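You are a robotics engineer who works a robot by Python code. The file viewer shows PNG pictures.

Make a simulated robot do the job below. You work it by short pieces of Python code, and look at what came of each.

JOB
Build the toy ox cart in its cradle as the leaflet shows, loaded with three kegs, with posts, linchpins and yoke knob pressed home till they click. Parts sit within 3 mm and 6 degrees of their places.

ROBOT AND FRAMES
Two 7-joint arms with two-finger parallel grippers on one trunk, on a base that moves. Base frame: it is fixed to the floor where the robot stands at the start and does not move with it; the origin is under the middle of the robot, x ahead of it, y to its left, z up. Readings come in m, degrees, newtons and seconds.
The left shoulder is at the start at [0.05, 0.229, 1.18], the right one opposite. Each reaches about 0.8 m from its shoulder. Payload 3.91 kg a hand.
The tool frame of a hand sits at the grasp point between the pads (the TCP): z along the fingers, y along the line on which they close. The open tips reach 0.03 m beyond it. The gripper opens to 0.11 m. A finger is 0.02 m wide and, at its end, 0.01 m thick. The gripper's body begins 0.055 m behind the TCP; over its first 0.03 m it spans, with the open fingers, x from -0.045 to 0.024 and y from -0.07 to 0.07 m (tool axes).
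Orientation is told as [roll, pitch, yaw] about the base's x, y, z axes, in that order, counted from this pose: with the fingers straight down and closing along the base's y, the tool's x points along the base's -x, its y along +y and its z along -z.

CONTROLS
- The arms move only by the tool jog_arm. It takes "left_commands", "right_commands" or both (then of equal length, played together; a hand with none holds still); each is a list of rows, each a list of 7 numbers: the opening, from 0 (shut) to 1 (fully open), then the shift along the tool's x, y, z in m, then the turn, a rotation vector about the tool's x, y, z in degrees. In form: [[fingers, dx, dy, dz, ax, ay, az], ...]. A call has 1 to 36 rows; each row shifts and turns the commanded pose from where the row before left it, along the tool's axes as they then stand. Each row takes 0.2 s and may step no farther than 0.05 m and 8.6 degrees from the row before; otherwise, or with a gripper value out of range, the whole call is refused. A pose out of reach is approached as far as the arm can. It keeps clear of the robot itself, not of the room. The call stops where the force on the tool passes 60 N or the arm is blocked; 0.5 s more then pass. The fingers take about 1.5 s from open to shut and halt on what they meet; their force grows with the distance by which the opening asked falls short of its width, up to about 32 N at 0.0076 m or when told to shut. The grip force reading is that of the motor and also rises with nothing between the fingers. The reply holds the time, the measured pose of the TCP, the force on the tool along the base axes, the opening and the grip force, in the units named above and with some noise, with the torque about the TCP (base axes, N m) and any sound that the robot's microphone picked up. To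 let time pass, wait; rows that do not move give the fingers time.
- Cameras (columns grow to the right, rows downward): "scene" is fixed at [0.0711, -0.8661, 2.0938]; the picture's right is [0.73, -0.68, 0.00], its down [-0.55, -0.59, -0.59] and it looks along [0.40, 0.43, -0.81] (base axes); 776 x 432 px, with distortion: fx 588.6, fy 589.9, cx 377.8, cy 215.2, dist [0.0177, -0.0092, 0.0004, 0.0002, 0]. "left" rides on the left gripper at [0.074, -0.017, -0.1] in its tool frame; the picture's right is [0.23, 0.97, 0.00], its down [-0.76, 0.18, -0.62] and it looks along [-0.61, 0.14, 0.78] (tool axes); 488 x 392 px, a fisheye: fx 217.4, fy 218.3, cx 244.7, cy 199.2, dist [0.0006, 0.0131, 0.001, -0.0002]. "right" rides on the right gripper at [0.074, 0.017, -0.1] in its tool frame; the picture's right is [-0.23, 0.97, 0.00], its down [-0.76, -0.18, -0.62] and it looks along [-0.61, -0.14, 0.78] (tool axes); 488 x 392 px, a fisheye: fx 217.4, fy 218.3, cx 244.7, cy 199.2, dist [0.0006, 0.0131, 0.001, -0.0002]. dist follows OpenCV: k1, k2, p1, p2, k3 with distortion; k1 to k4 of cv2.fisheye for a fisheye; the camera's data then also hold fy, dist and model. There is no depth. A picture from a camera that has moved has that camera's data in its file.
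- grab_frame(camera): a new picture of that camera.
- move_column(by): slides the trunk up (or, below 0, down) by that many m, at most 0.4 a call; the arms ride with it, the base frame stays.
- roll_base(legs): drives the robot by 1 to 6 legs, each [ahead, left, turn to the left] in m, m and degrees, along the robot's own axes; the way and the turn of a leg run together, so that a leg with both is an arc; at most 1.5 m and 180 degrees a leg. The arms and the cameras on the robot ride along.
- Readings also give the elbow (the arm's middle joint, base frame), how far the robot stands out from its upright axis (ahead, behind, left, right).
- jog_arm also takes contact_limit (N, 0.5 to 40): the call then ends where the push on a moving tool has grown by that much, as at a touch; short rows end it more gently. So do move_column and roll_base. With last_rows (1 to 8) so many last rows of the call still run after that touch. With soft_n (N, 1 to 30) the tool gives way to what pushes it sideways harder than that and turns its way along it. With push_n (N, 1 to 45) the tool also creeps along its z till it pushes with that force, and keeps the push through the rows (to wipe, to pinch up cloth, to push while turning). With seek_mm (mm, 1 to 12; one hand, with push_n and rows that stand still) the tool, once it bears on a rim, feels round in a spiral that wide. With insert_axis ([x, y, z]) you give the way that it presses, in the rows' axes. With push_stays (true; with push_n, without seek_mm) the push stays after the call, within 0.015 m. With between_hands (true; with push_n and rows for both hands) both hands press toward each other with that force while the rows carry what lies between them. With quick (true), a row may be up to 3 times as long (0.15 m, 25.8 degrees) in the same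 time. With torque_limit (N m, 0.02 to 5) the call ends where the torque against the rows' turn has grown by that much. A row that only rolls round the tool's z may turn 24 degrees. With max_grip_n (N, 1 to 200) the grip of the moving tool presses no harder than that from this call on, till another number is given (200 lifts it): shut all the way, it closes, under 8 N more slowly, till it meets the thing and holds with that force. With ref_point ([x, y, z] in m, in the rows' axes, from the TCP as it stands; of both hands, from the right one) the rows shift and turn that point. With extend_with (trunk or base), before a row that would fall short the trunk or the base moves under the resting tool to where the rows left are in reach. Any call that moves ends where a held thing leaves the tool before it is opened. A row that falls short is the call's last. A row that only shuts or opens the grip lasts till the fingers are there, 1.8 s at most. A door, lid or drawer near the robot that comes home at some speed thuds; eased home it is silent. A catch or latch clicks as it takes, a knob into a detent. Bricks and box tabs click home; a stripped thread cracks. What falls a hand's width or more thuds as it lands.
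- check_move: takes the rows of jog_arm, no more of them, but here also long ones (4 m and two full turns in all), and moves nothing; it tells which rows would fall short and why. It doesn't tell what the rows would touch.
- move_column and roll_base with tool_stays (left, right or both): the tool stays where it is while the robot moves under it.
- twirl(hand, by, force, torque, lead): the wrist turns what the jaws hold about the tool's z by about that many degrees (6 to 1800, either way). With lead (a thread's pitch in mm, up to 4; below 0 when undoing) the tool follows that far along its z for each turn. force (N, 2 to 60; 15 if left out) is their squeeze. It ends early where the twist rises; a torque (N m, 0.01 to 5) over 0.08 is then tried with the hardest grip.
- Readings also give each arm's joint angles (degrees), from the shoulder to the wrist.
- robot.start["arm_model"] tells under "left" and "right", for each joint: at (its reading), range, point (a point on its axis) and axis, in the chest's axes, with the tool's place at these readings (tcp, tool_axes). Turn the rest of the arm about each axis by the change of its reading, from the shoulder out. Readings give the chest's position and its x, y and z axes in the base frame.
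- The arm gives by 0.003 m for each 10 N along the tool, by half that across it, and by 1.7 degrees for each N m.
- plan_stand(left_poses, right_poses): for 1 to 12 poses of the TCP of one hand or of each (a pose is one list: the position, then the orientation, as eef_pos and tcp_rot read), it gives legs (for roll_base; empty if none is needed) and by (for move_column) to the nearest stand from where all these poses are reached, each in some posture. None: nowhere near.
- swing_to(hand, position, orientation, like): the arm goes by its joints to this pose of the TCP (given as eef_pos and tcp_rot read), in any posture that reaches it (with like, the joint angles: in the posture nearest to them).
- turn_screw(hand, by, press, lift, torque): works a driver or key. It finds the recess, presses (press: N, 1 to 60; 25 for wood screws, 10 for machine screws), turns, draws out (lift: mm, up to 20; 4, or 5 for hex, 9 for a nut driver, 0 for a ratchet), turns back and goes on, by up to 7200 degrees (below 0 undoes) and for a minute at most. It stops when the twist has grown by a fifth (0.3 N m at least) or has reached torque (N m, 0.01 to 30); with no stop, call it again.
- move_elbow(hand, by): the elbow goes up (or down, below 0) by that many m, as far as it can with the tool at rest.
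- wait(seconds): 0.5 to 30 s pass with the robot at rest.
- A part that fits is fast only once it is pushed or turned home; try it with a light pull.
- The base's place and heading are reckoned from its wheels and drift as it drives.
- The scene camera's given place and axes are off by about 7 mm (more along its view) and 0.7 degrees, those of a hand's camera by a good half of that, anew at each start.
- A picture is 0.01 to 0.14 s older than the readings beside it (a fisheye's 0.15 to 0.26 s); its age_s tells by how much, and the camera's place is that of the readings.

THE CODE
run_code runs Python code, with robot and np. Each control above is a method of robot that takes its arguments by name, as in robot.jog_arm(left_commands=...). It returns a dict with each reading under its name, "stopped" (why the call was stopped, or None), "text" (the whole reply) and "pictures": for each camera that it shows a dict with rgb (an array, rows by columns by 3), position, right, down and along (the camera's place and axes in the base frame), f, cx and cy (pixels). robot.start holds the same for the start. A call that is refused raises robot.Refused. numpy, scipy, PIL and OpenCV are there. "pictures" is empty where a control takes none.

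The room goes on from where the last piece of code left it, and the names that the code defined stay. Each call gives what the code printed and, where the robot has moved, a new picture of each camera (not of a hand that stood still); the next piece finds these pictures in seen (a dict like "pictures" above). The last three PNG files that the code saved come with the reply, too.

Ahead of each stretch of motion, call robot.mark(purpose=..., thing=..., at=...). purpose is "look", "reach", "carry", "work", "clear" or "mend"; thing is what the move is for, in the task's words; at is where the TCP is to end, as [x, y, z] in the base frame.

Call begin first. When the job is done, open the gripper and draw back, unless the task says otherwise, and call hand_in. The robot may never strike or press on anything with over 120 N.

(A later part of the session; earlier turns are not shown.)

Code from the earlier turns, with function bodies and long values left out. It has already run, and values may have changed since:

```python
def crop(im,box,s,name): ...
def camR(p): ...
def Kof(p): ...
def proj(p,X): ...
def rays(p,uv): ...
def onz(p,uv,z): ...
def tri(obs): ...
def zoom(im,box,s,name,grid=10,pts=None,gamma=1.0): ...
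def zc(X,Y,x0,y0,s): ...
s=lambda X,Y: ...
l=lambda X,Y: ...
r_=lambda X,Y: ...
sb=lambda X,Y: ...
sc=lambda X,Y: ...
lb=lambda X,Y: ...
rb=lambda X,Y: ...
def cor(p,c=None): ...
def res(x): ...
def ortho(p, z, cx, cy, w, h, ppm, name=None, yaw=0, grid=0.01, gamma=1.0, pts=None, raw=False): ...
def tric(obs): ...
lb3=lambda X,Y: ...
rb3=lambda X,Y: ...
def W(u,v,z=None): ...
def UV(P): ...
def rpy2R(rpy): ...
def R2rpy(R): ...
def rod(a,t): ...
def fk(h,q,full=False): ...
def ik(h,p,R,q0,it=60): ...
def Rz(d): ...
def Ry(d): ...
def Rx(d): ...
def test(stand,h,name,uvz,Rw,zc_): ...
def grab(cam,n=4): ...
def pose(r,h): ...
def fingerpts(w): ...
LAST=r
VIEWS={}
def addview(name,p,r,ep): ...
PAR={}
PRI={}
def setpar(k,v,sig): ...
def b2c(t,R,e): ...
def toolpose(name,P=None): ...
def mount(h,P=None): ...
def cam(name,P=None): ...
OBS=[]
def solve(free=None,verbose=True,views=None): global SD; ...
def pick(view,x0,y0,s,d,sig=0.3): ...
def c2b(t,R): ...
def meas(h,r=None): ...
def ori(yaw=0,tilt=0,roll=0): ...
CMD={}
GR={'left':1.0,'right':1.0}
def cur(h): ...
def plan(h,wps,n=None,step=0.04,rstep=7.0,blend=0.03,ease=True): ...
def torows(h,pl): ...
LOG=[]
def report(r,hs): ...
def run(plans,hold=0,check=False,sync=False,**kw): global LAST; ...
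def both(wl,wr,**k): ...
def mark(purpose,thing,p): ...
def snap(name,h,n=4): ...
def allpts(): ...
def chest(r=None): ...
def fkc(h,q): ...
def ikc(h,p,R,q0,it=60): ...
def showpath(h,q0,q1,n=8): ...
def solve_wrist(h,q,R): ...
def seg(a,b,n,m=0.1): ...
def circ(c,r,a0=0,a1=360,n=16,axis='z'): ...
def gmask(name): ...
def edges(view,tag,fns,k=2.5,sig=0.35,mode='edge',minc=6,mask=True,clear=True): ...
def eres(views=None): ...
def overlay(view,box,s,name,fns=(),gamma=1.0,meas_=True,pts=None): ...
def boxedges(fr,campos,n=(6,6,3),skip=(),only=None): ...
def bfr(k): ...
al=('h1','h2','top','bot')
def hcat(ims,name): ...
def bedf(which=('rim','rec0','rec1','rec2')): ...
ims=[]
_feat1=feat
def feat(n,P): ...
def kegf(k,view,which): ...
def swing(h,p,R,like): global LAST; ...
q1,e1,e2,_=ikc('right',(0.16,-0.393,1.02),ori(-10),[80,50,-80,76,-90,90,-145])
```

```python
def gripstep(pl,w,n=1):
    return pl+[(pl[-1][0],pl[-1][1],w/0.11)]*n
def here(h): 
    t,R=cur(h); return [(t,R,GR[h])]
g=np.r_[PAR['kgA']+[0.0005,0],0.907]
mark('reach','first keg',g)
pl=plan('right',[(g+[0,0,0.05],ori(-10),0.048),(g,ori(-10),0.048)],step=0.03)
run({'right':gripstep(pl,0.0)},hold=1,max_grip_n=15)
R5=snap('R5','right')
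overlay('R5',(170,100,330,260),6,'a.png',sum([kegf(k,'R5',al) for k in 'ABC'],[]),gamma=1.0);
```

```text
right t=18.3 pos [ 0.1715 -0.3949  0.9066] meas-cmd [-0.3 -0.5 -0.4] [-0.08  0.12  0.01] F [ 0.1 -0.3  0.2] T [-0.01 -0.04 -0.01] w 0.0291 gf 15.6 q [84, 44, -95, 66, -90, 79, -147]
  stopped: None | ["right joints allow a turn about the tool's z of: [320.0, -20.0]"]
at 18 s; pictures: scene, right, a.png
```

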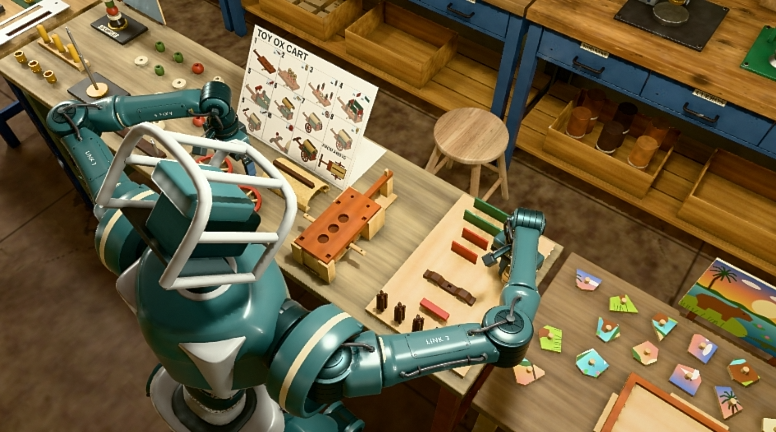

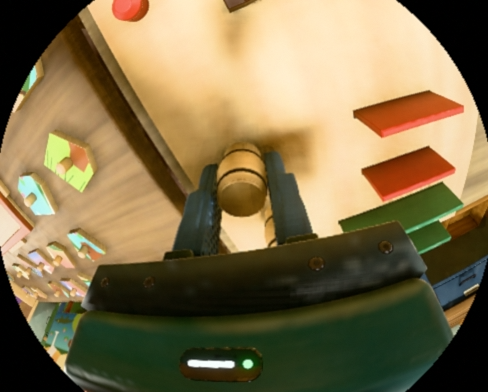

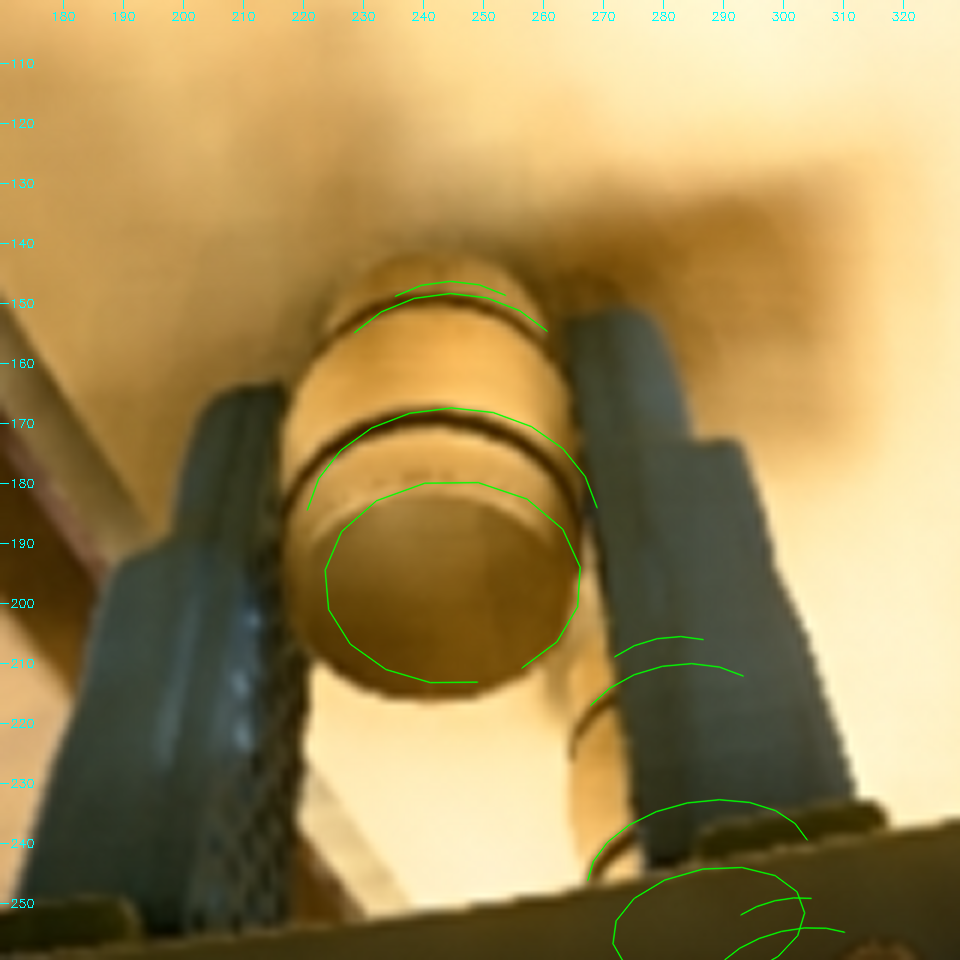

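```python
setpar('kz',0.866,0.005); PAR['kdim']=np.array([0.0146,0.0125,0.0345,0.0445,0.0122]); PRI['kdim'][0][1]=0.0122; PRI['kdim'][1][1]=0.002
setpar('kgH',PAR['kgA']+[0,-0.0012],0.01)
def kegf(k,view,which):
    cp=cam(view)['position']; a=np.degrees(np.arctan2(cp[1]-PAR['kg'+k][1],cp[0]-PAR['kg'+k][0]))
    zt=lambda P:P['kz'][0]; c=(lambda P:P['kg'+k]) if k!='H' else (lambda P:np.r_[P['kgA'][0],P['kgH'][1]])
    D={'h1':lambda P:circ([*c(P),zt(P)+P['kdim'][3]-P['kdim'][2]],P['kdim'][0],a-55,a+55,7),
       'h2':lambda P:circ([*c(P),zt(P)+P['kdim'][2]],P['kdim'][0],a-85,a+85,11),
       'top':lambda P:circ([*c(P),zt(P)+P['kdim'][3]],P['kdim'][4],0,360,16),
       'topfar':lambda P:circ([*c(P),zt(P)+P['kdim'][3]],P['kdim'][1],a+110,a+250,9),
       'bot':lambda P:circ([*c(P),zt(P)],P['kdim'][1],a-50,a+50,7)}
    return [D[w] for w in which]
for k in (3.5,2,1.5):
    edges('R5','boards',sum([boxedges(bfr(b),cam('R5')['position'],(0,6,3),only='sil') for b in ('r1','r2')],[]),k=k,sig=0.5)
    edges('R5','kegs',kegf('H','R5',('h1','h2')),k=k,mode='ridge',sig=0.4,mask=False)
    edges('R5','kegtop',kegf('H','R5',('topfar','bot')),k=k,sig=0.5,mask=False,minc=3)
    edges('R4','kegs',sum([kegf(q,'R4',('h2',)) for q in 'ABC'],[]),k=2,mode='ridge',sig=0.4)
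    edges('R4','kegtop',kegf('B','R4',('bot',))+kegf('C','R4',('bot',)),k=2,sig=0.5,minc=3)
    for v in ('R2','S0'):
        edges(v,'kegs',sum([kegf(q,v,('h1','h2') if (v=='R2' and q!='A') else ('h2',)) for q in 'ABC'],[]),k=2.5 if v=='R2' else 1.2,mode='ridge',sig=0.4)
    edges('R2','kegtop',kegf('A','R2',('top',))+kegf('B','R2',('bot',)),k=2,sig=0.7,minc=4)
    solve(verbose=False)
def show(*ks):
    for k in ks: print(k,np.round(PAR[k],4),'sd',np.round(SD[k]*1000,1) if k in SD else '')
show('view_R5','view_R4','view_R2','view_R3','mnt_right','kgA','kgH','kgB','kgC','ztray','kz','kdim','bdim','fing','ep1','cart'); eres(['R5'])
overlay('R5',(190,80,475,235),5,'a.png',kegf('H','R5',al+('topfar',)),gamma=1.0);
t,R=toolpose('R5'); KT=R.T@(np.r_[PAR['kgA'][0],PAR['kgH'][1],PAR['kz']]-t); print('keg bottom in tool',KT,'tool',t,'cmd',cur('right')[0])
```

```text
view_R5 [ 0.0008 -0.0002 -0.0006 -0.0003 -0.0003 -0.0004] sd [0.4 0.4 0.4 1.  1.  0.9]
view_R4 [-0.0012  0.0012 -0.0007  0.0004  0.0001  0.0008] sd [0.4 0.4 0.4 1.  1.  0.9]
view_R2 [-0.0011 -0.0007  0.     -0.0001 -0.0001  0.0002] sd [0.4 0.4 0.5 1.  1.  0.9]
view_R3 [ 0.0011 -0.0002  0.0009  0.0004 -0.0011 -0.0007] sd [0.5 0.4 0.5 1.  1.  1. ]
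mnt_right [ 0.0003  0.0007  0.0048 -0.0048 -0.0057  0.    ] sd [0.5 0.3 1.5 1.5 1.5 1.2]
kgA [ 0.1689 -0.3943] sd [0.8 0.6]
kgH [ 0.1713 -0.3954] sd [10.   0.7]
kgB [ 0.2286 -0.3864] sd [0.9 0.6]
kgC [ 0.2931 -0.384 ] sd [1.1 0.7]
ztray [0.8672] sd [1.7]
kz [0.8719] sd [1.8]
kdim [0.0137 0.012  0.0331 0.0421 0.0119] sd [0.1 0.4 0.6 1.1 0.2]
bdim [0.0696 0.1237 0.0049 0.0354] sd [0.3 0.6 0.2 0.4]
fing [0.0272 0.0096 0.0004] sd [1.6 0.2 0.2]
ep1 [ 0.557  -0.1961  0.1661] sd [0.6 0.5 1.8]
cart [0.0681 0.041  0.1038 0.025  0.038  0.0853 0.9369 0.9186 0.2139 0.9547] sd [0.2 0.2 0.3 0.3 0.1 0.3 1.6 1.7 2.1 2.9]
R5 boards 36 med 0.26 | R5 kegs 18 med 0.10 | R5 kegtop 11 med 0.20 | 
keg bottom in tool [ 0.00283813 -0.00011128  0.0341986 ] tool [ 0.17172736 -0.39573784  0.90605486] cmd [ 0.17175341 -0.39445535  0.907     ]
at 18 s; pictures: a.png
```

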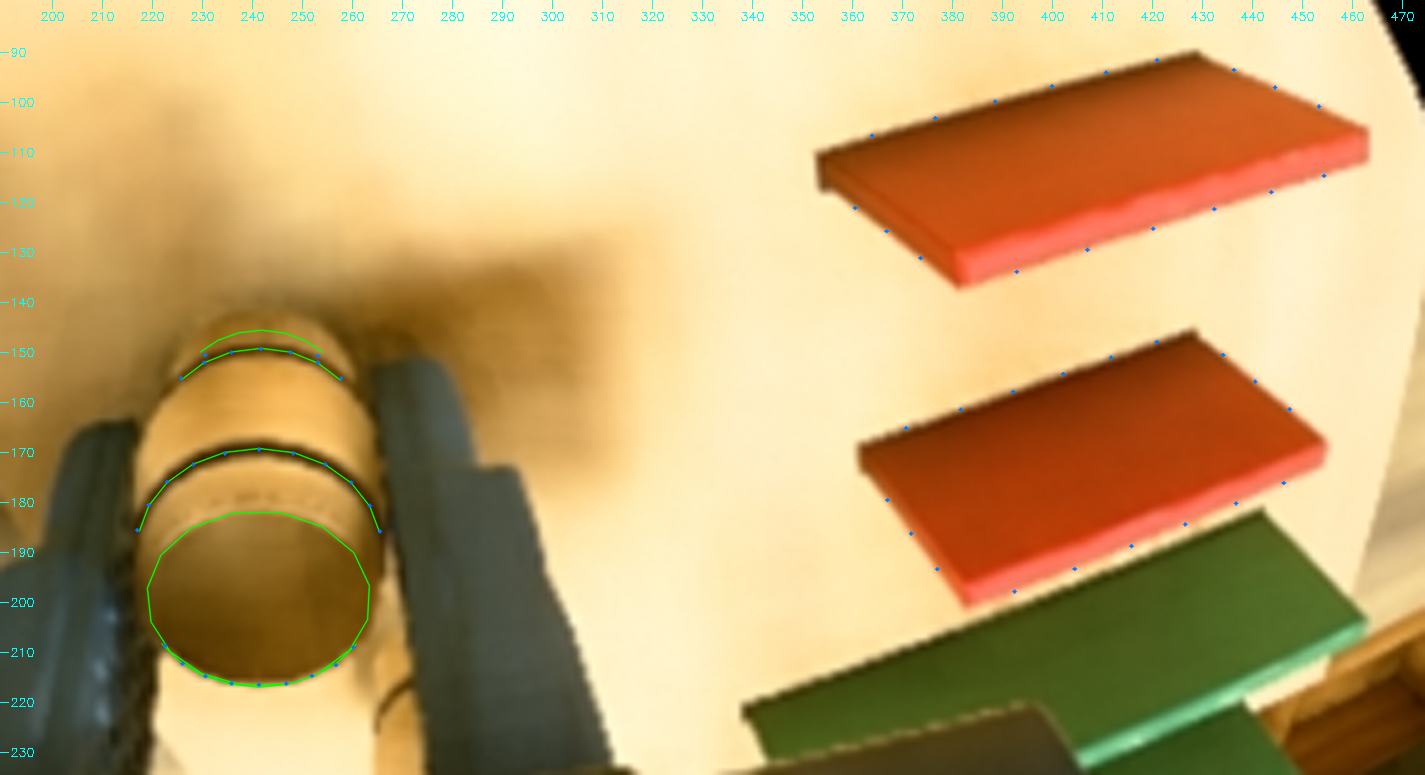

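```python
setpar('kfoot',0.012,0.002)
def kfoot(k,view):
    cp=cam(view)['position']; a=np.degrees(np.arctan2(cp[1]-PAR['kg'+k][1],cp[0]-PAR['kg'+k][0]))
    c=(lambda P:P['kg'+k]) if k!='H' else (lambda P:np.r_[P['kgA'][0],P['kgH'][1]])
    return [lambda P:circ([*c(P),P['ztray'][0]],P['kfoot'][0],a-60,a+60,9)]
edges('R5','kegtop',kegf('H','R5',('topfar',))+kfoot('H','R5'),k=2,sig=0.5,mask=False,minc=2)
edges('R4','kegtop',kfoot('B','R4')+kfoot('C','R4'),k=2,sig=0.5,minc=3)
edges('R2','kegtop',kegf('A','R2',('top',))+kfoot('B','R2')+kfoot('C','R2'),k=2,sig=0.7,minc=3)
solve(verbose=False); show('kgA','kgB','kgC','kfoot','kz','ztray','kdim')
t,R=toolpose('R5'); KT=R.T@(np.r_[PAR['kgA'][0],PAR['kgH'][1],PAR['ztray']]-t); print('keg bottom in tool',KT)
overlay('R5',(200,125,290,225),8,'a.png',kegf('H','R5',('h1','h2','top'))+kfoot('H','R5'));
def tcp_for(pt,R,off): return np.array(pt,float)-R@off
Rk=ori(-5); zb=PAR['cart'][6]
tp=tcp_for((0.038,0,zb+0.012),Rk,KT); t0=cur('right')[0]
pl=plan('right',[(t0+[0,0,0.07],),((0.10,-0.2,1.03),),(tp+[0,0,0.035],Rk),(tp,Rk)],blend=0.05)
c=run({'right':pl},check=True)
if 'every row' in c['text']:
    mark('carry','first keg',tp); run({'right':pl},hold=1)
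    R6=snap('R6','right')
    overlay('R6',(120,0,400,230),5,'b.png',bedf(),pts=allpts())
```

```text
kgA [ 0.1691 -0.3944] sd [0.8 0.6]
kgB [ 0.2289 -0.3865] sd [0.8 0.6]
kgC [ 0.2934 -0.3839] sd [1.  0.7]
kfoot [0.0131] sd [0.4]
kz [0.8725] sd [1.8]
ztray [0.8674] sd [1.7]
kdim [0.0139 0.0122 0.0325 0.0409 0.0119] sd [0.1 0.4 0.6 1.1 0.2]
keg bottom in tool [ 0.00269896 -0.00018343  0.03860275]
16 rows: every row is in reach
right t=21.9 pos [4.060e-02 8.000e-04 9.864e-01] meas-cmd [-0.1  0.8 -1. ] [ 0.31  0.07 -0.12] F [-0.6 -0.5 -0.5] T [-0.04  0.02  0.03] w 0.0291 gf 16.2 q [92, 4, -94, 83, -87, 87, -96]
  stopped: None | ["right joints allow a turn about the tool's z of: [270.0, -70.0]"]
at 22 s; pictures: scene, right, a.png, b.png
```

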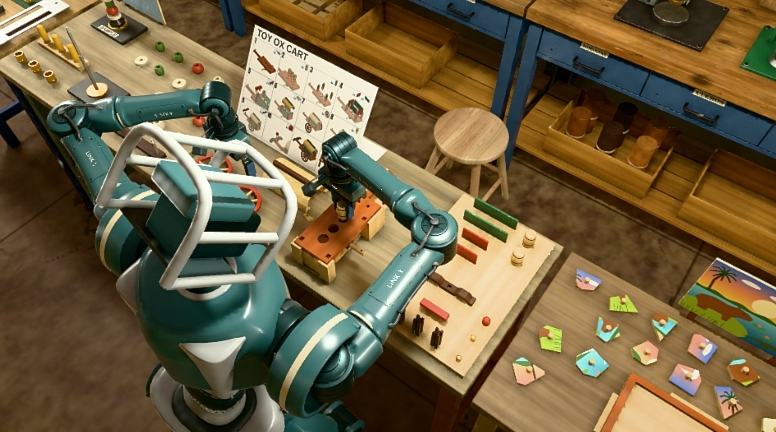

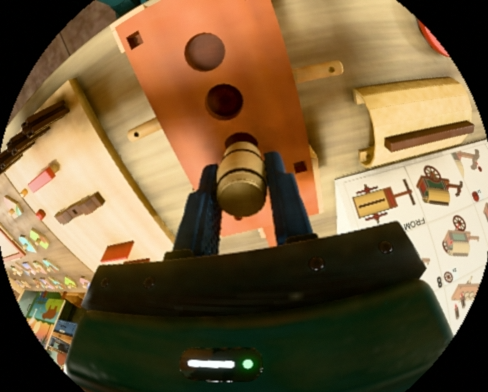

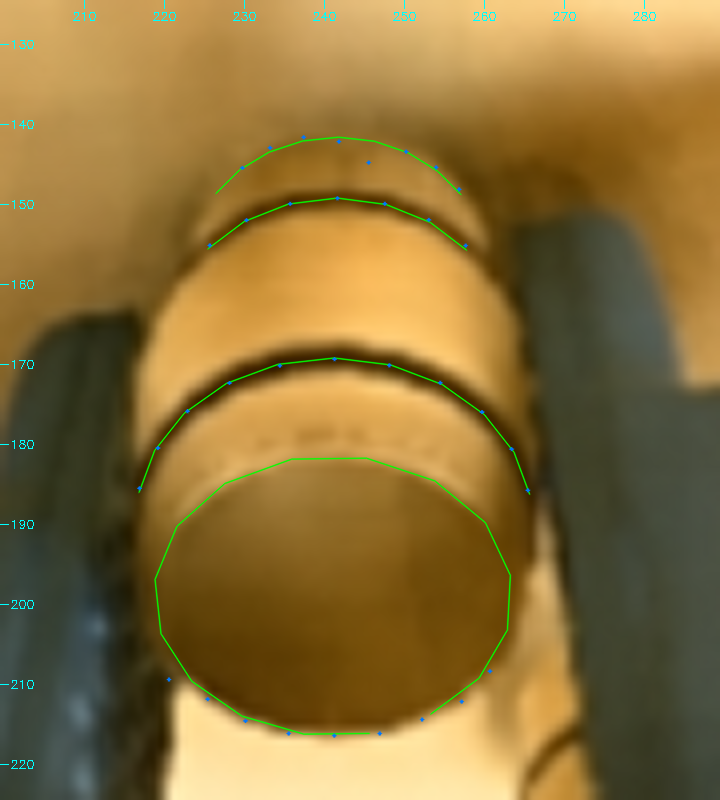

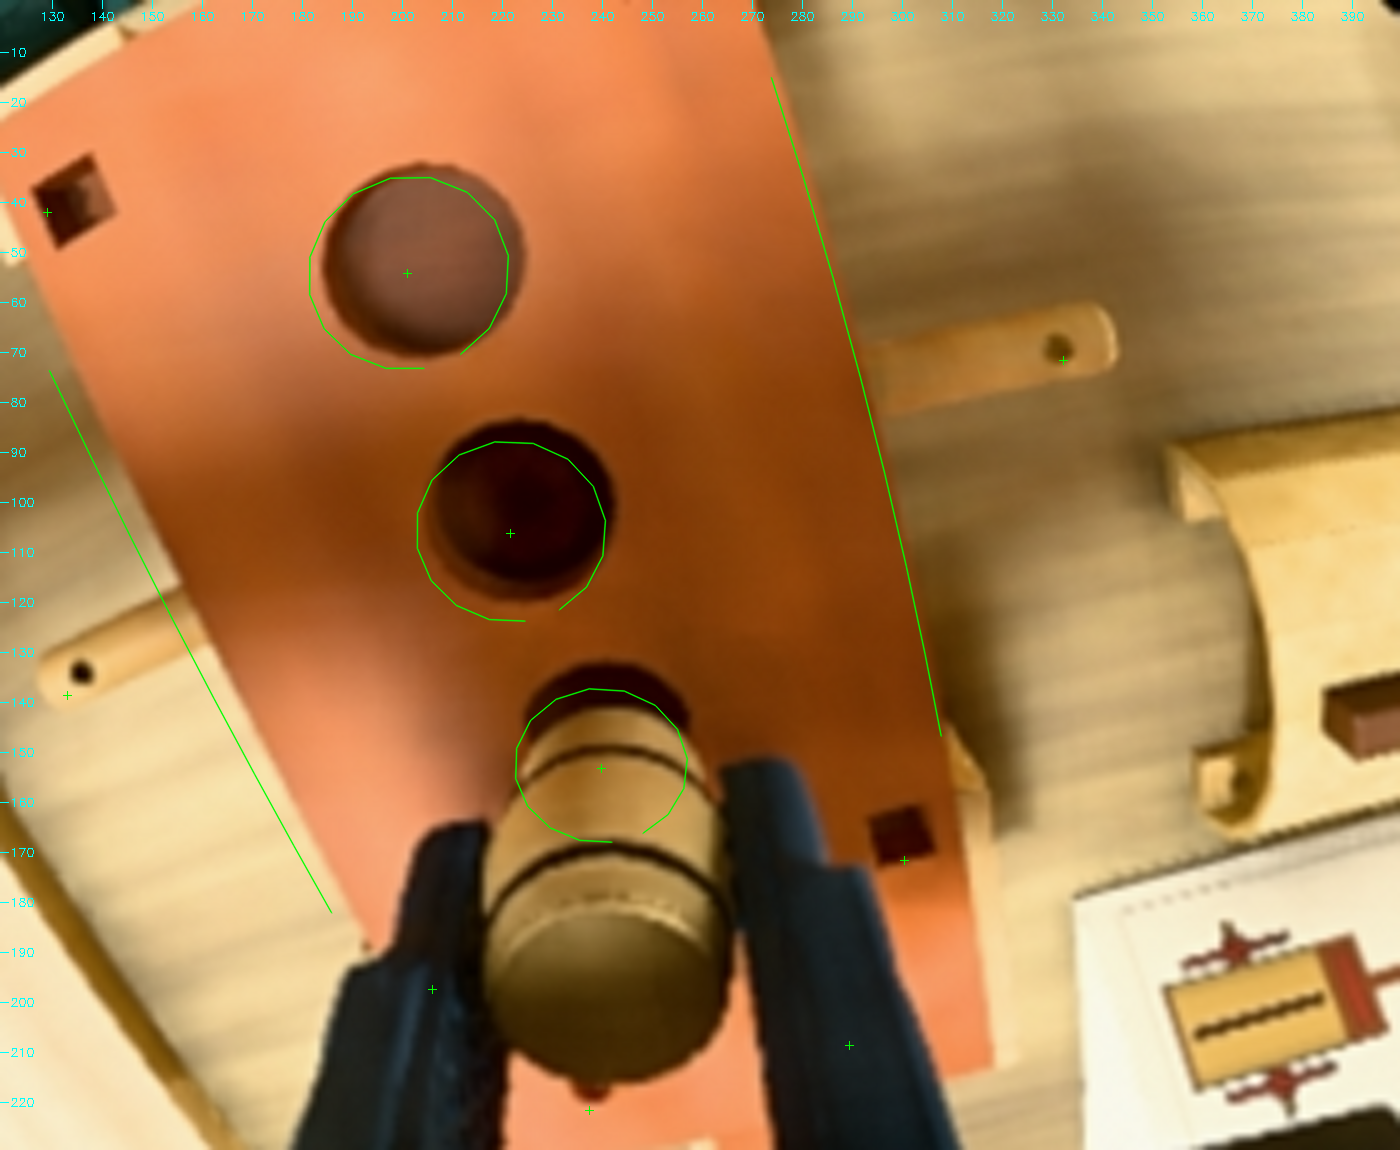

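```python
for k in PRI:
    if k.startswith('view_') and VIEWS[k[5:]]['cam']!='scene': PRI[k][1][:]=np.r_[[0.001]*3,[np.radians(0.1)]*3]
_addview=addview
def addview(name,p,r,ep):
    v=_addview(name,p,r,ep)
    if p['cam']!='scene': PRI['view_'+name][1][:]=np.r_[[0.001]*3,[np.radians(0.1)]*3]
    return v
pick('R6',120,0,5,{'sqRR':(74,201),'sqFL':(901,836),'axR':(82,672),'axL':(1058,348),'keg0':(424,259),'keg1':(523,510)},0.5)
solve(verbose=False)
setpar('sq',0.0045,0.002)
def sqf(n):
    cs=[(-1,-1),(-1,1),(1,1),(1,-1)]
    return [lambda P,a=cs[i],b=cs[(i+1)%4]:feat(n,P)+seg([*a,0],[*b,0],3,0.27)*P['sq'][0] for i in range(4)]
for k in (2.5,1.5):
    edges('R6','bed',bedf(('rim','rec0','rec1'))+sqf('sqRR')+sqf('sqFL'),k=k,sig=0.3,minc=4)
    solve(verbose=False)
show(*[k for k in PAR if k.startswith('view_R')],'mnt_right','mnt_left','mnt_scene','ztray','fing','ep1','cart','bedim','sq'); eres(['R6'])
overlay('R6',(120,0,400,230),5,'b.png',bedf()+sqf('sqRR')+sqf('sqFL'),pts=allpts())
t,R=toolpose('R5'); KT=R.T@(np.r_[PAR['kgA'][0],PAR['kgH'][1],PAR['ztray']]-t); print('keg bottom in tool',KT)
t,R=toolpose('R6'); print('keg bottom now',t+R@KT,'tool',t,'cmd',cur('right')[0])
```

```text
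view_R0 [-0.0005  0.0001 -0.0004 -0.0003  0.0006  0.0001] sd [0.9 0.9 0.8 1.6 1.6 1.5]
view_R1 [-0.0001 -0.0001 -0.0001 -0.0005  0.0011 -0.0003] sd [0.7 0.7 0.7 1.4 1.4 1.2]
view_R2 [-0.0012 -0.0006 -0.0004 -0.0008 -0.0004  0.0004] sd [0.5 0.5 0.6 1.5 1.5 1.2]
view_R3 [ 0.0012 -0.0004  0.0011  0.0003 -0.0013 -0.0008] sd [0.7 0.7 0.8 1.6 1.6 1.5]
view_R4 [-0.0012  0.0014 -0.0013  0.001   0.0003  0.0005] sd [0.5 0.5 0.6 1.6 1.6 1.3]
view_R5 [ 0.0009  0.     -0.0015 -0.0002 -0.0015 -0.0005] sd [0.5 0.5 0.6 1.6 1.6 1.3]
view_R6 [ 0.0008 -0.0007  0.0034  0.      0.0003  0.0014] sd [0.5 0.6 0.6 1.6 1.6 1.4]
mnt_right [ 0.0002  0.0008  0.0045 -0.003  -0.0049 -0.0018] sd [0.5 0.3 1.5 1.6 1.7 1.5]
mnt_left [ 0.0028  0.0012 -0.001   0.0018 -0.0029  0.0019] sd [0.5 0.4 1.6 2.  2.2 1.6]
mnt_scene [-0.0027 -0.0007  0.0039  0.0001 -0.0062 -0.0046] sd [3.3 3.5 3.  2.4 2.4 2.3]
ztray [0.8667] sd [1.7]
fing [0.027  0.0096 0.0004] sd [1.6 0.2 0.2]
ep1 [ 0.5566 -0.1957  0.1668] sd [0.7 0.6 1.7]
cart [0.0679 0.0408 0.104  0.025  0.038  0.0854 0.935  0.9167 0.2141 0.953 ] sd [0.2 0.1 0.3 0.3 0.1 0.3 1.7 1.7 2.1 2.9]
bedim [-0.085   0.122   0.0509  0.0133] sd [5.  5.  0.1 0. ]
sq [0.0051] sd [0.1]
R6 bed 63 med 0.12 | 
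keg bottom in tool [ 0.00265019 -0.00017241  0.03840441]
keg bottom now [3.90687164e-02 4.49225613e-04 9.50311030e-01] tool [4.17789576e-02 1.97051335e-04 9.88710809e-01] cmd [ 4.09928118e-02 -5.98551719e-04  9.87426175e-01]
at 22 s; pictures: b.png
```

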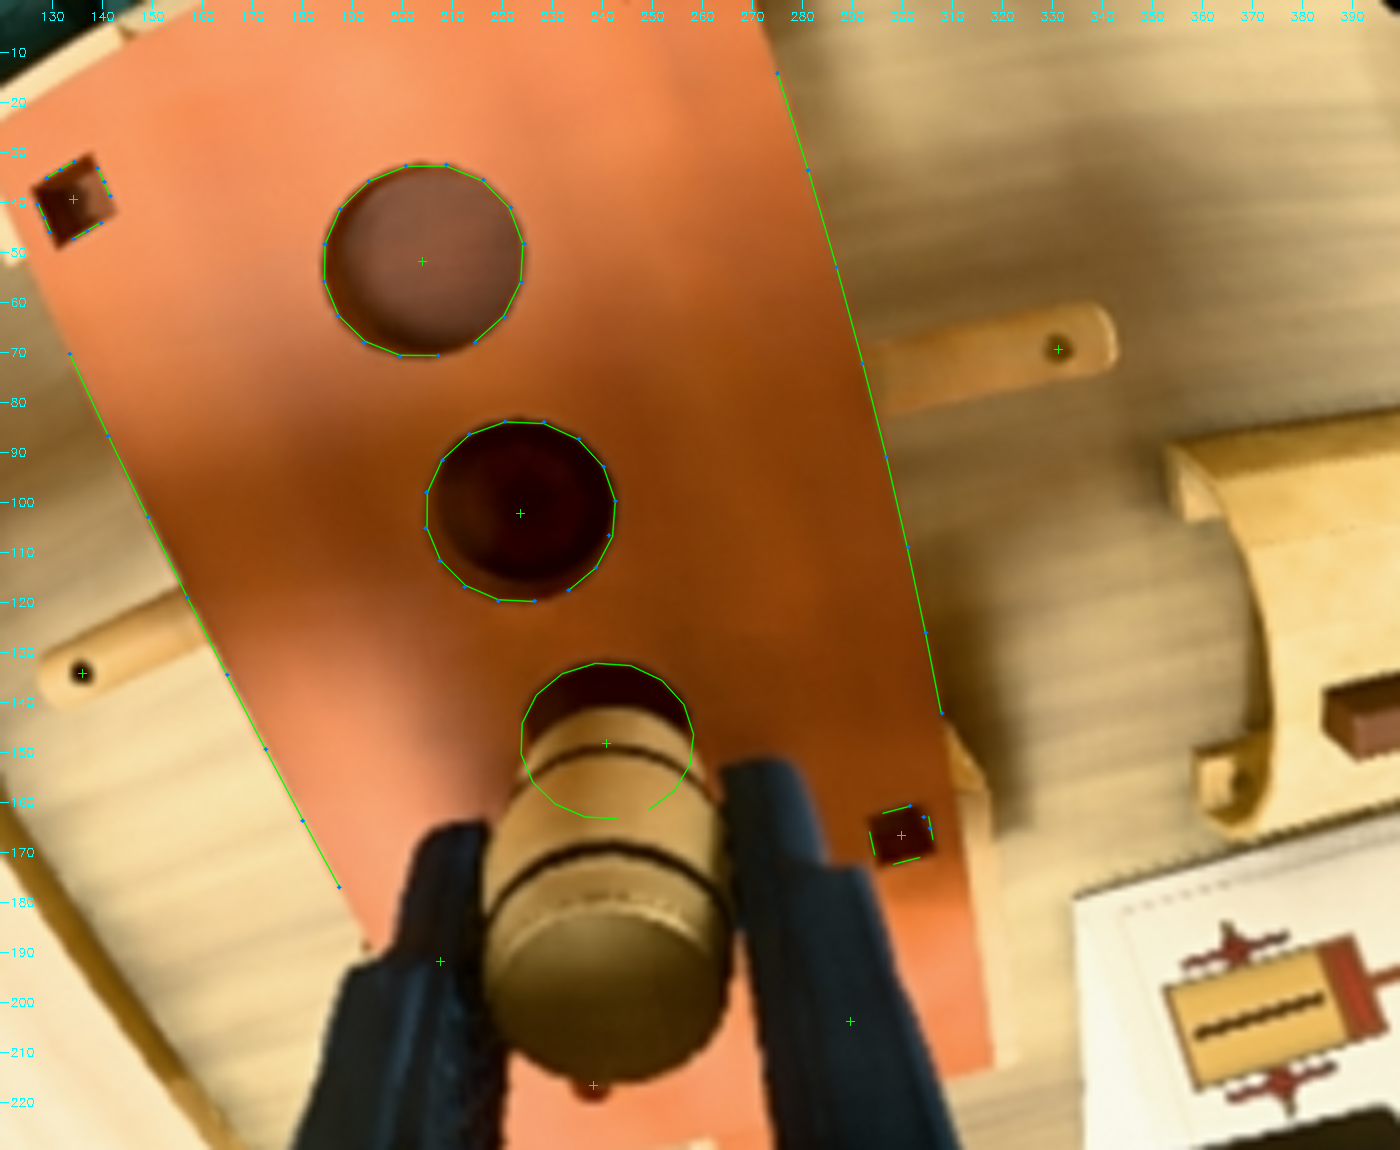

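```python
def rel(h,*ds,**k):
    t,R=cur(h); return plan(h,[(t+np.array(d),) for d in ds],**k)
def down(h,d,dz,step=0.004,first=0.006):
    t,R=cur(h); p=t+np.r_[d[0],d[1],-first]; pl=[(p,R,GR[h])]
    n=int(np.ceil((dz-first)/step))
    return pl+[(p+[0,0,-(dz-first)*(i+1)/n],R,GR[h]) for i in range(n)]
mark('carry','first keg',cur('right')[0]+[-0.001,0,-0.02])
run({'right':down('right',(-0.0011,-0.0004),0.026)},contact_limit=3)
R7=snap('R7','right')
def loc(view,fns,ks=(3.5,2,1.2),tag='bed',sig=0.3,minc=4,verbose=True,**kw):
    for k in ks:
        edges(view,tag,fns() if callable(fns) else fns,k=k,sig=sig,minc=minc,**kw); solve(free=['view_'+view],views=[view],verbose=False)
    if verbose: eres([view]); print('view corr',np.round(PAR['view_'+view][:3]*1000,1),np.round(np.degrees(PAR['view_'+view][3:]),2),'tool',np.round(toolpose(view)[0],4))
PAR['view_R7'][:3]=toolpose('R6')[0]-b2c(*LOG[-2][1]['right'][1],PAR['ep1'])[0]; PRI['view_R7'][1][:3]=0.002
loc('R7',bedf(('rim','rec0','rec1'))+sqf('sqRR')+sqf('sqFL'))
t,R=toolpose('R7'); print('keg bottom now',t+R@KT, 'bed',PAR['cart'][6])
overlay('R7',(110,0,400,230),5,'b.png',bedf()+sqf('sqRR')+sqf('sqFL'),pts=allpts(),gamma=0.7);
```

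```text
right t=23.2 pos [ 0.0395 -0.0012  0.9754] meas-cmd [-0.3 -0.2 14. ] [ 0.31  0.07 -0.12] F [0.5 1.4 0.1] T [0.02 0.01 0.04] w 0.0291 gf 15.7 q [91, 5, -94, 84, -88, 86, -95]
  stopped: stopped in row 4 (right hand): the force on the tool changed by as much as was asked; the commanded pose now lies on the row's line, as far along as the tool got | ["right joints allow a turn about the tool's z of: [270.0, -70.0]", "stopped in row 4 (right hand): the force on the tool changed by as much as was asked; the commanded pose now lies on the row's line, as far along as the tool got"]
R7 bed 60 med 0.11 | 
view corr [ 0.4 -0.7 -1.3] [0.   0.03 0.05] tool [ 0.04   -0.0015  0.9739]
keg bottom now [ 0.03729422 -0.00126781  0.93550298] bed 0.9350390892139548
at 23 s; pictures: scene, right, b.png
```

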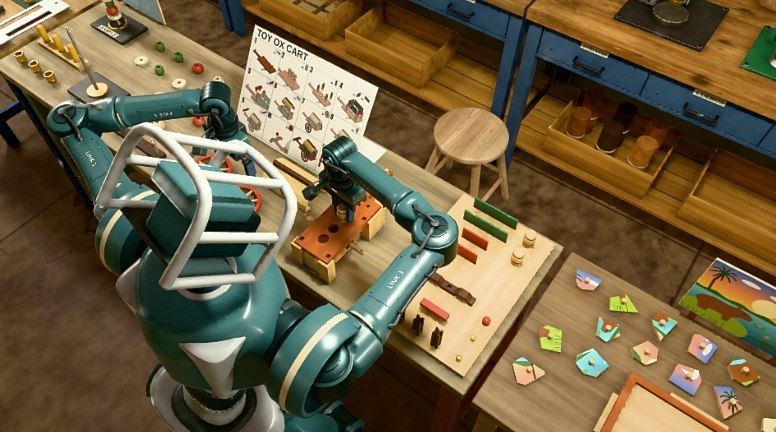

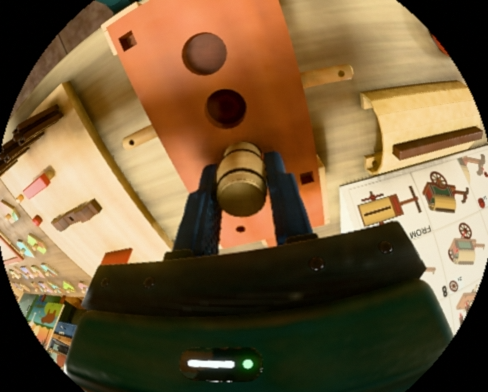

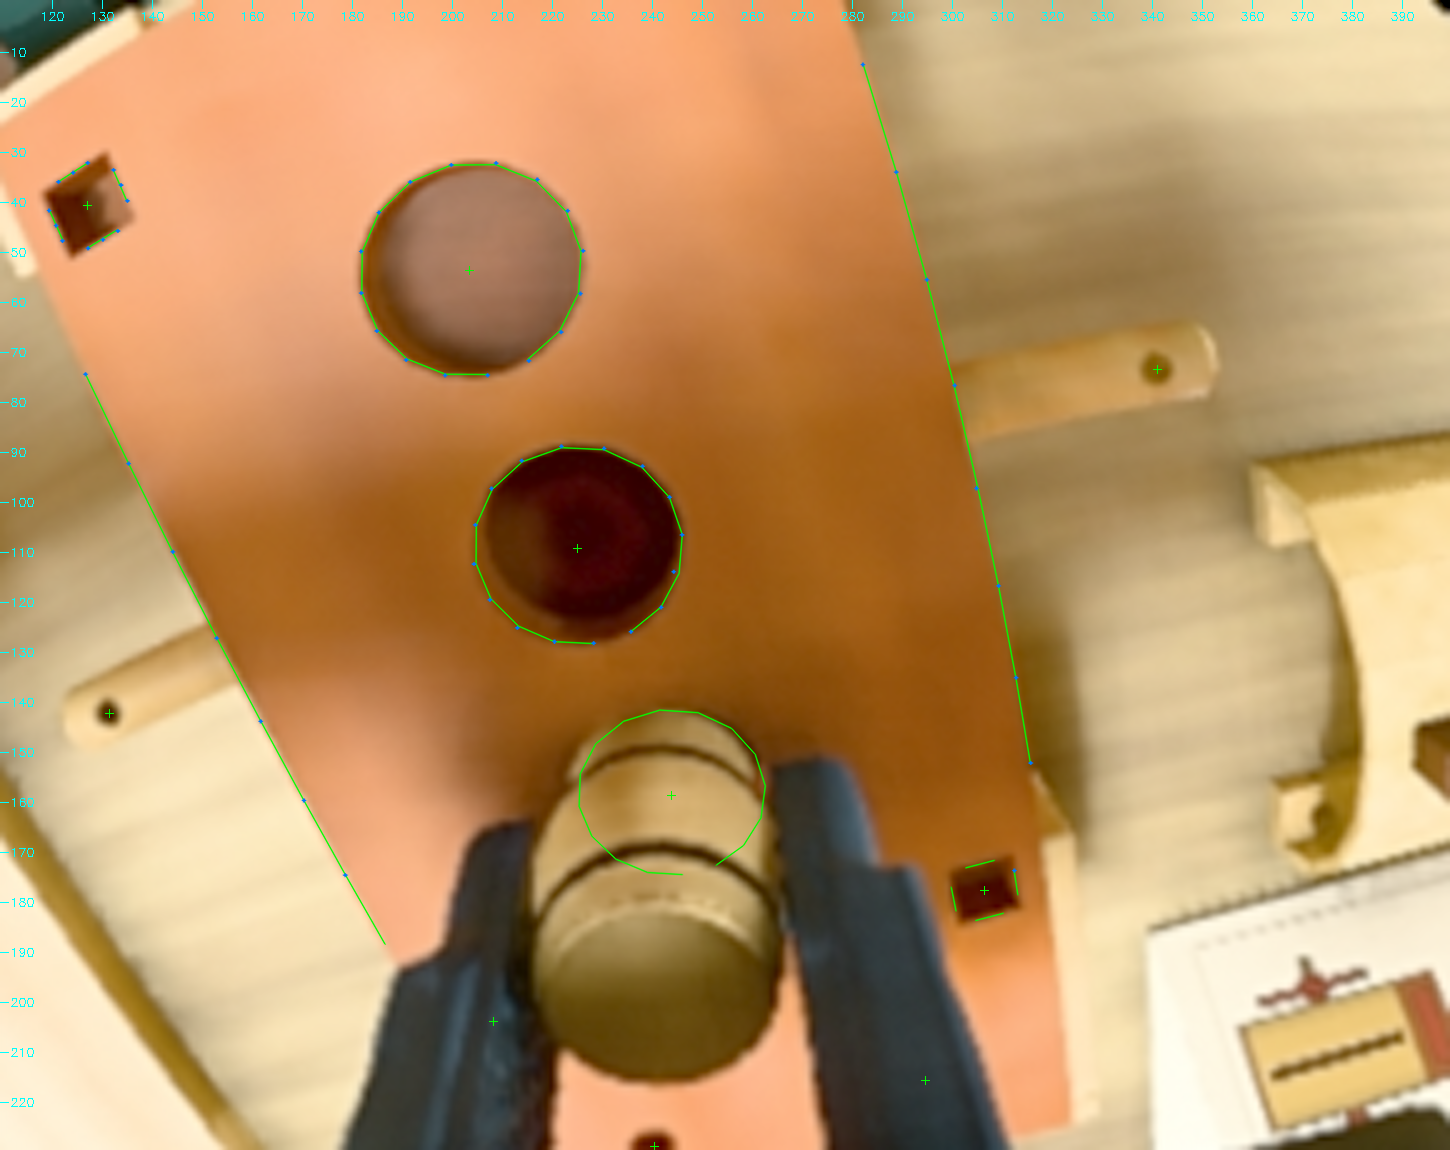

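```python
for k in ('R2','R3','R4','R6','L2'): PRI['view_'+k][1][:3]=[0.002,0.002,0.003]
PRI['view_R7'][1][:3]=0.0008
run({'right':down('right',(0.0007,0.0013),0.010,step=0.002,first=0.0)},contact_limit=4)
R8=snap('R8','right')
loc('R8',bedf(('rim','rec0','rec1'))+sqf('sqRR')+sqf('sqFL'))
t,R=toolpose('R8'); print('keg bottom now',t+R@KT, 'bed',PAR['cart'][6])
overlay('R8',(170,80,330,240),6,'b.png',[],pts=allpts(),gamma=0.7);
```

```text
right t=24.6 pos [3.980e-02 7.000e-04 9.677e-01] meas-cmd [-0.5  0.6  2.3] [ 0. -0.  0.] F [ 0.  -0.4 -0.2] T [-0.   -0.02  0.03] w 0.0291 gf 15.0 q [91, 4, -95, 83, -89, 85, -95]
  stopped: None | ["right joints allow a turn about the tool's z of: [270.0, -70.0]"]
R8 bed 59 med 0.15 | 
view corr [ 0.4 -0.3 -0.4] [-0.03  0.04  0.05] tool [4.000e-02 2.000e-04 9.663e-01]
keg bottom now [3.73045526e-02 4.33913802e-04 9.27904765e-01] bed 0.9350390892139548
at 25 s; pictures: scene, right, b.png
```

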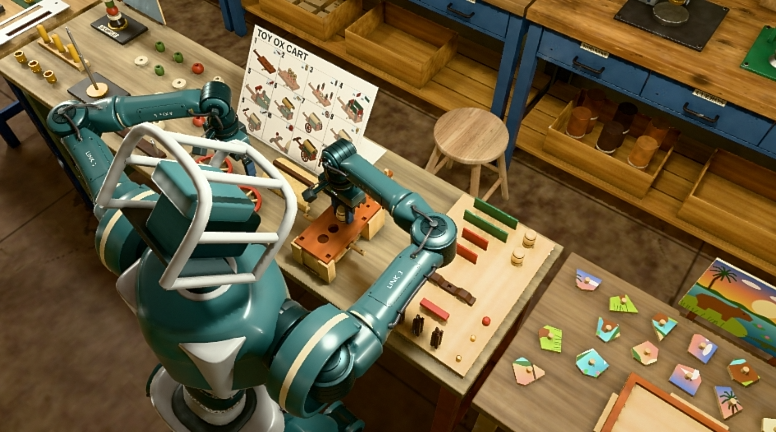

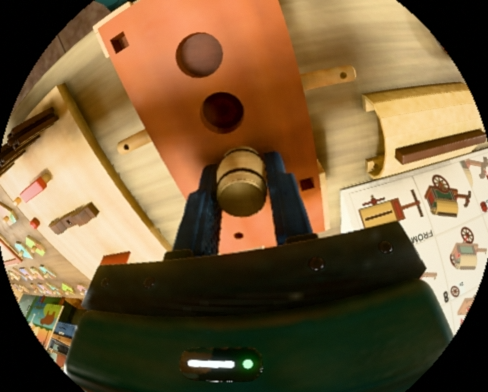

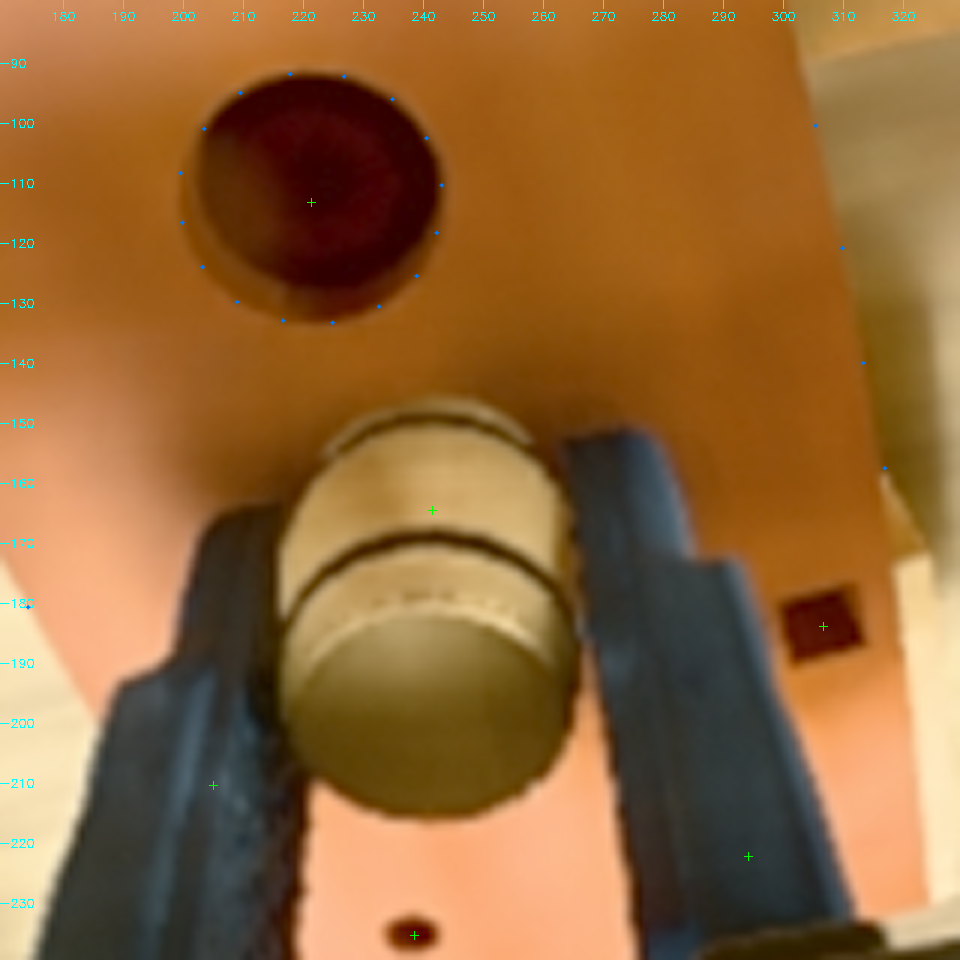

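```python
run({'right':down('right',(0,0),0.004,step=0.001,first=0.001)},contact_limit=3)
R9=snap('R9','right')
loc('R9',bedf(('rim','rec0','rec1'))+sqf('sqRR')+sqf('sqFL'))
t,R=toolpose('R9'); print('keg bottom now',t+R@KT, 'bed',PAR['cart'][6])
```

```text
right t=26.0 pos [4.010e-02 5.000e-04 9.664e-01] meas-cmd [-0.1  0.3  5. ] [ 0. -0.  0.] F [ 0.2 -0.5  0.5] T [ 0.   -0.05 -0.01] w 0.0291 gf 15.8 q [90, 4, -95, 83, -89, 85, -95]
  stopped: stopped in row 4 (right hand): the force on the tool changed by as much as was asked; the commanded pose now lies on the row's line, as far along as the tool got | ["right joints allow a turn about the tool's z of: [270.0, -70.0]", "stopped in row 4 (right hand): the force on the tool changed by as much as was asked; the commanded pose now lies on the row's line, as far along as the tool got"]
R9 bed 58 med 0.16 | 
view corr [ 0.3 -1.4 -2. ] [-0.01  0.02  0.01] tool [4.000e-02 3.000e-04 9.635e-01]
keg bottom now [3.72615478e-02 4.74973315e-04 9.25088759e-01] bed 0.9350390892139548
at 26 s; pictures: scene
```

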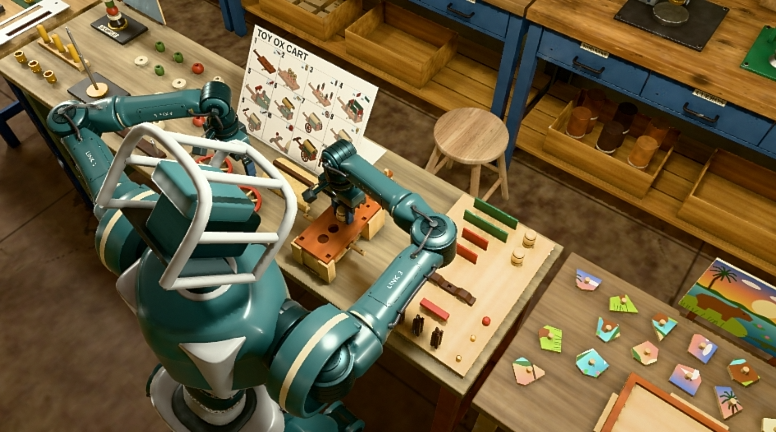

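```python
def resync(view):
    h=VIEWS[view]['cam']; CMD[h]=c2b(*toolpose(view))
resync('R9'); t0,R0_=cur('right')
mark('clear','first keg',t0+[0,0,0.06])
RB=ori(-10,12); gB=tcp_for(np.r_[PAR['kgB'],0.893],RB,np.array([0,0,0.018]))
run({'right':gripstep(here('right'),0.046)[1:]})
pl=plan('right',[(t0+[0,0,0.075],),((0.15,-0.25,1.04),None,0.048),(gB-RB[:,2]*0.06,RB),(gB,RB)],blend=0.04)
c=run({'right':gripstep(pl,0)},check=True)
if 'every row' in c['text']:
    mark('reach','second keg',gB); run({'right':gripstep(pl,0)},hold=1,max_grip_n=15)
    R10=snap('R10','right'); S2=snap('S2','scene')
    for k in (3.5,2,1.5):
        edges('R10','boards',sum([boxedges(bfr(b),cam('R10')['position'],(0,6,3),only='sil') for b in ('r1','r2','g1')],[]),k=k,sig=0.5); solve(free=['view_R10'],views=['R10'],verbose=False)
    eres(['R10']); show('view_R10')
    overlay('R10',(190,60,475,255),5,'a.png',kegf('B','R10',('h1','h2','top'))+kfoot('B','R10'))
    zoom(S2,(300,185,380,260),10,'b.png')
```

```text
right t=26.6 pos [4.000e-02 5.000e-04 9.664e-01] meas-cmd [0.  0.2 2.9] [ 0.08 -0.02 -0.08] F [0.  0.3 0.1] T [ 0.02 -0.02 -0.01] w 0.0464 gf 0.1 q [90, 4, -95, 83, -89, 85, -95]
  stopped: None | ["right joints allow a turn about the tool's z of: [270.0, -70.0]"]
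18 rows: every row is in reach
right t=31.8 pos [ 0.2265 -0.3855  0.9145] meas-cmd [1.1 0.8 3.9] [-0.29  0.05  0.18] F [-0.1  0.1 -0.3] T [0.02 0.01 0.  ] w 0.0296 gf 12.6 q [84, 40, -94, 62, -97, 71, -146]
  stopped: None | ["right joints allow a turn about the tool's z of: [320.0, -20.0]"]
R10 boards 46 med 0.32 | 
view_R10 [ 0.0007 -0.0007 -0.0008  0.0002 -0.0008 -0.0009] sd [0.2 0.2 0.3 1.6 1.5 1.3]
at 32 s; pictures: scene, right, a.png, b.png
```

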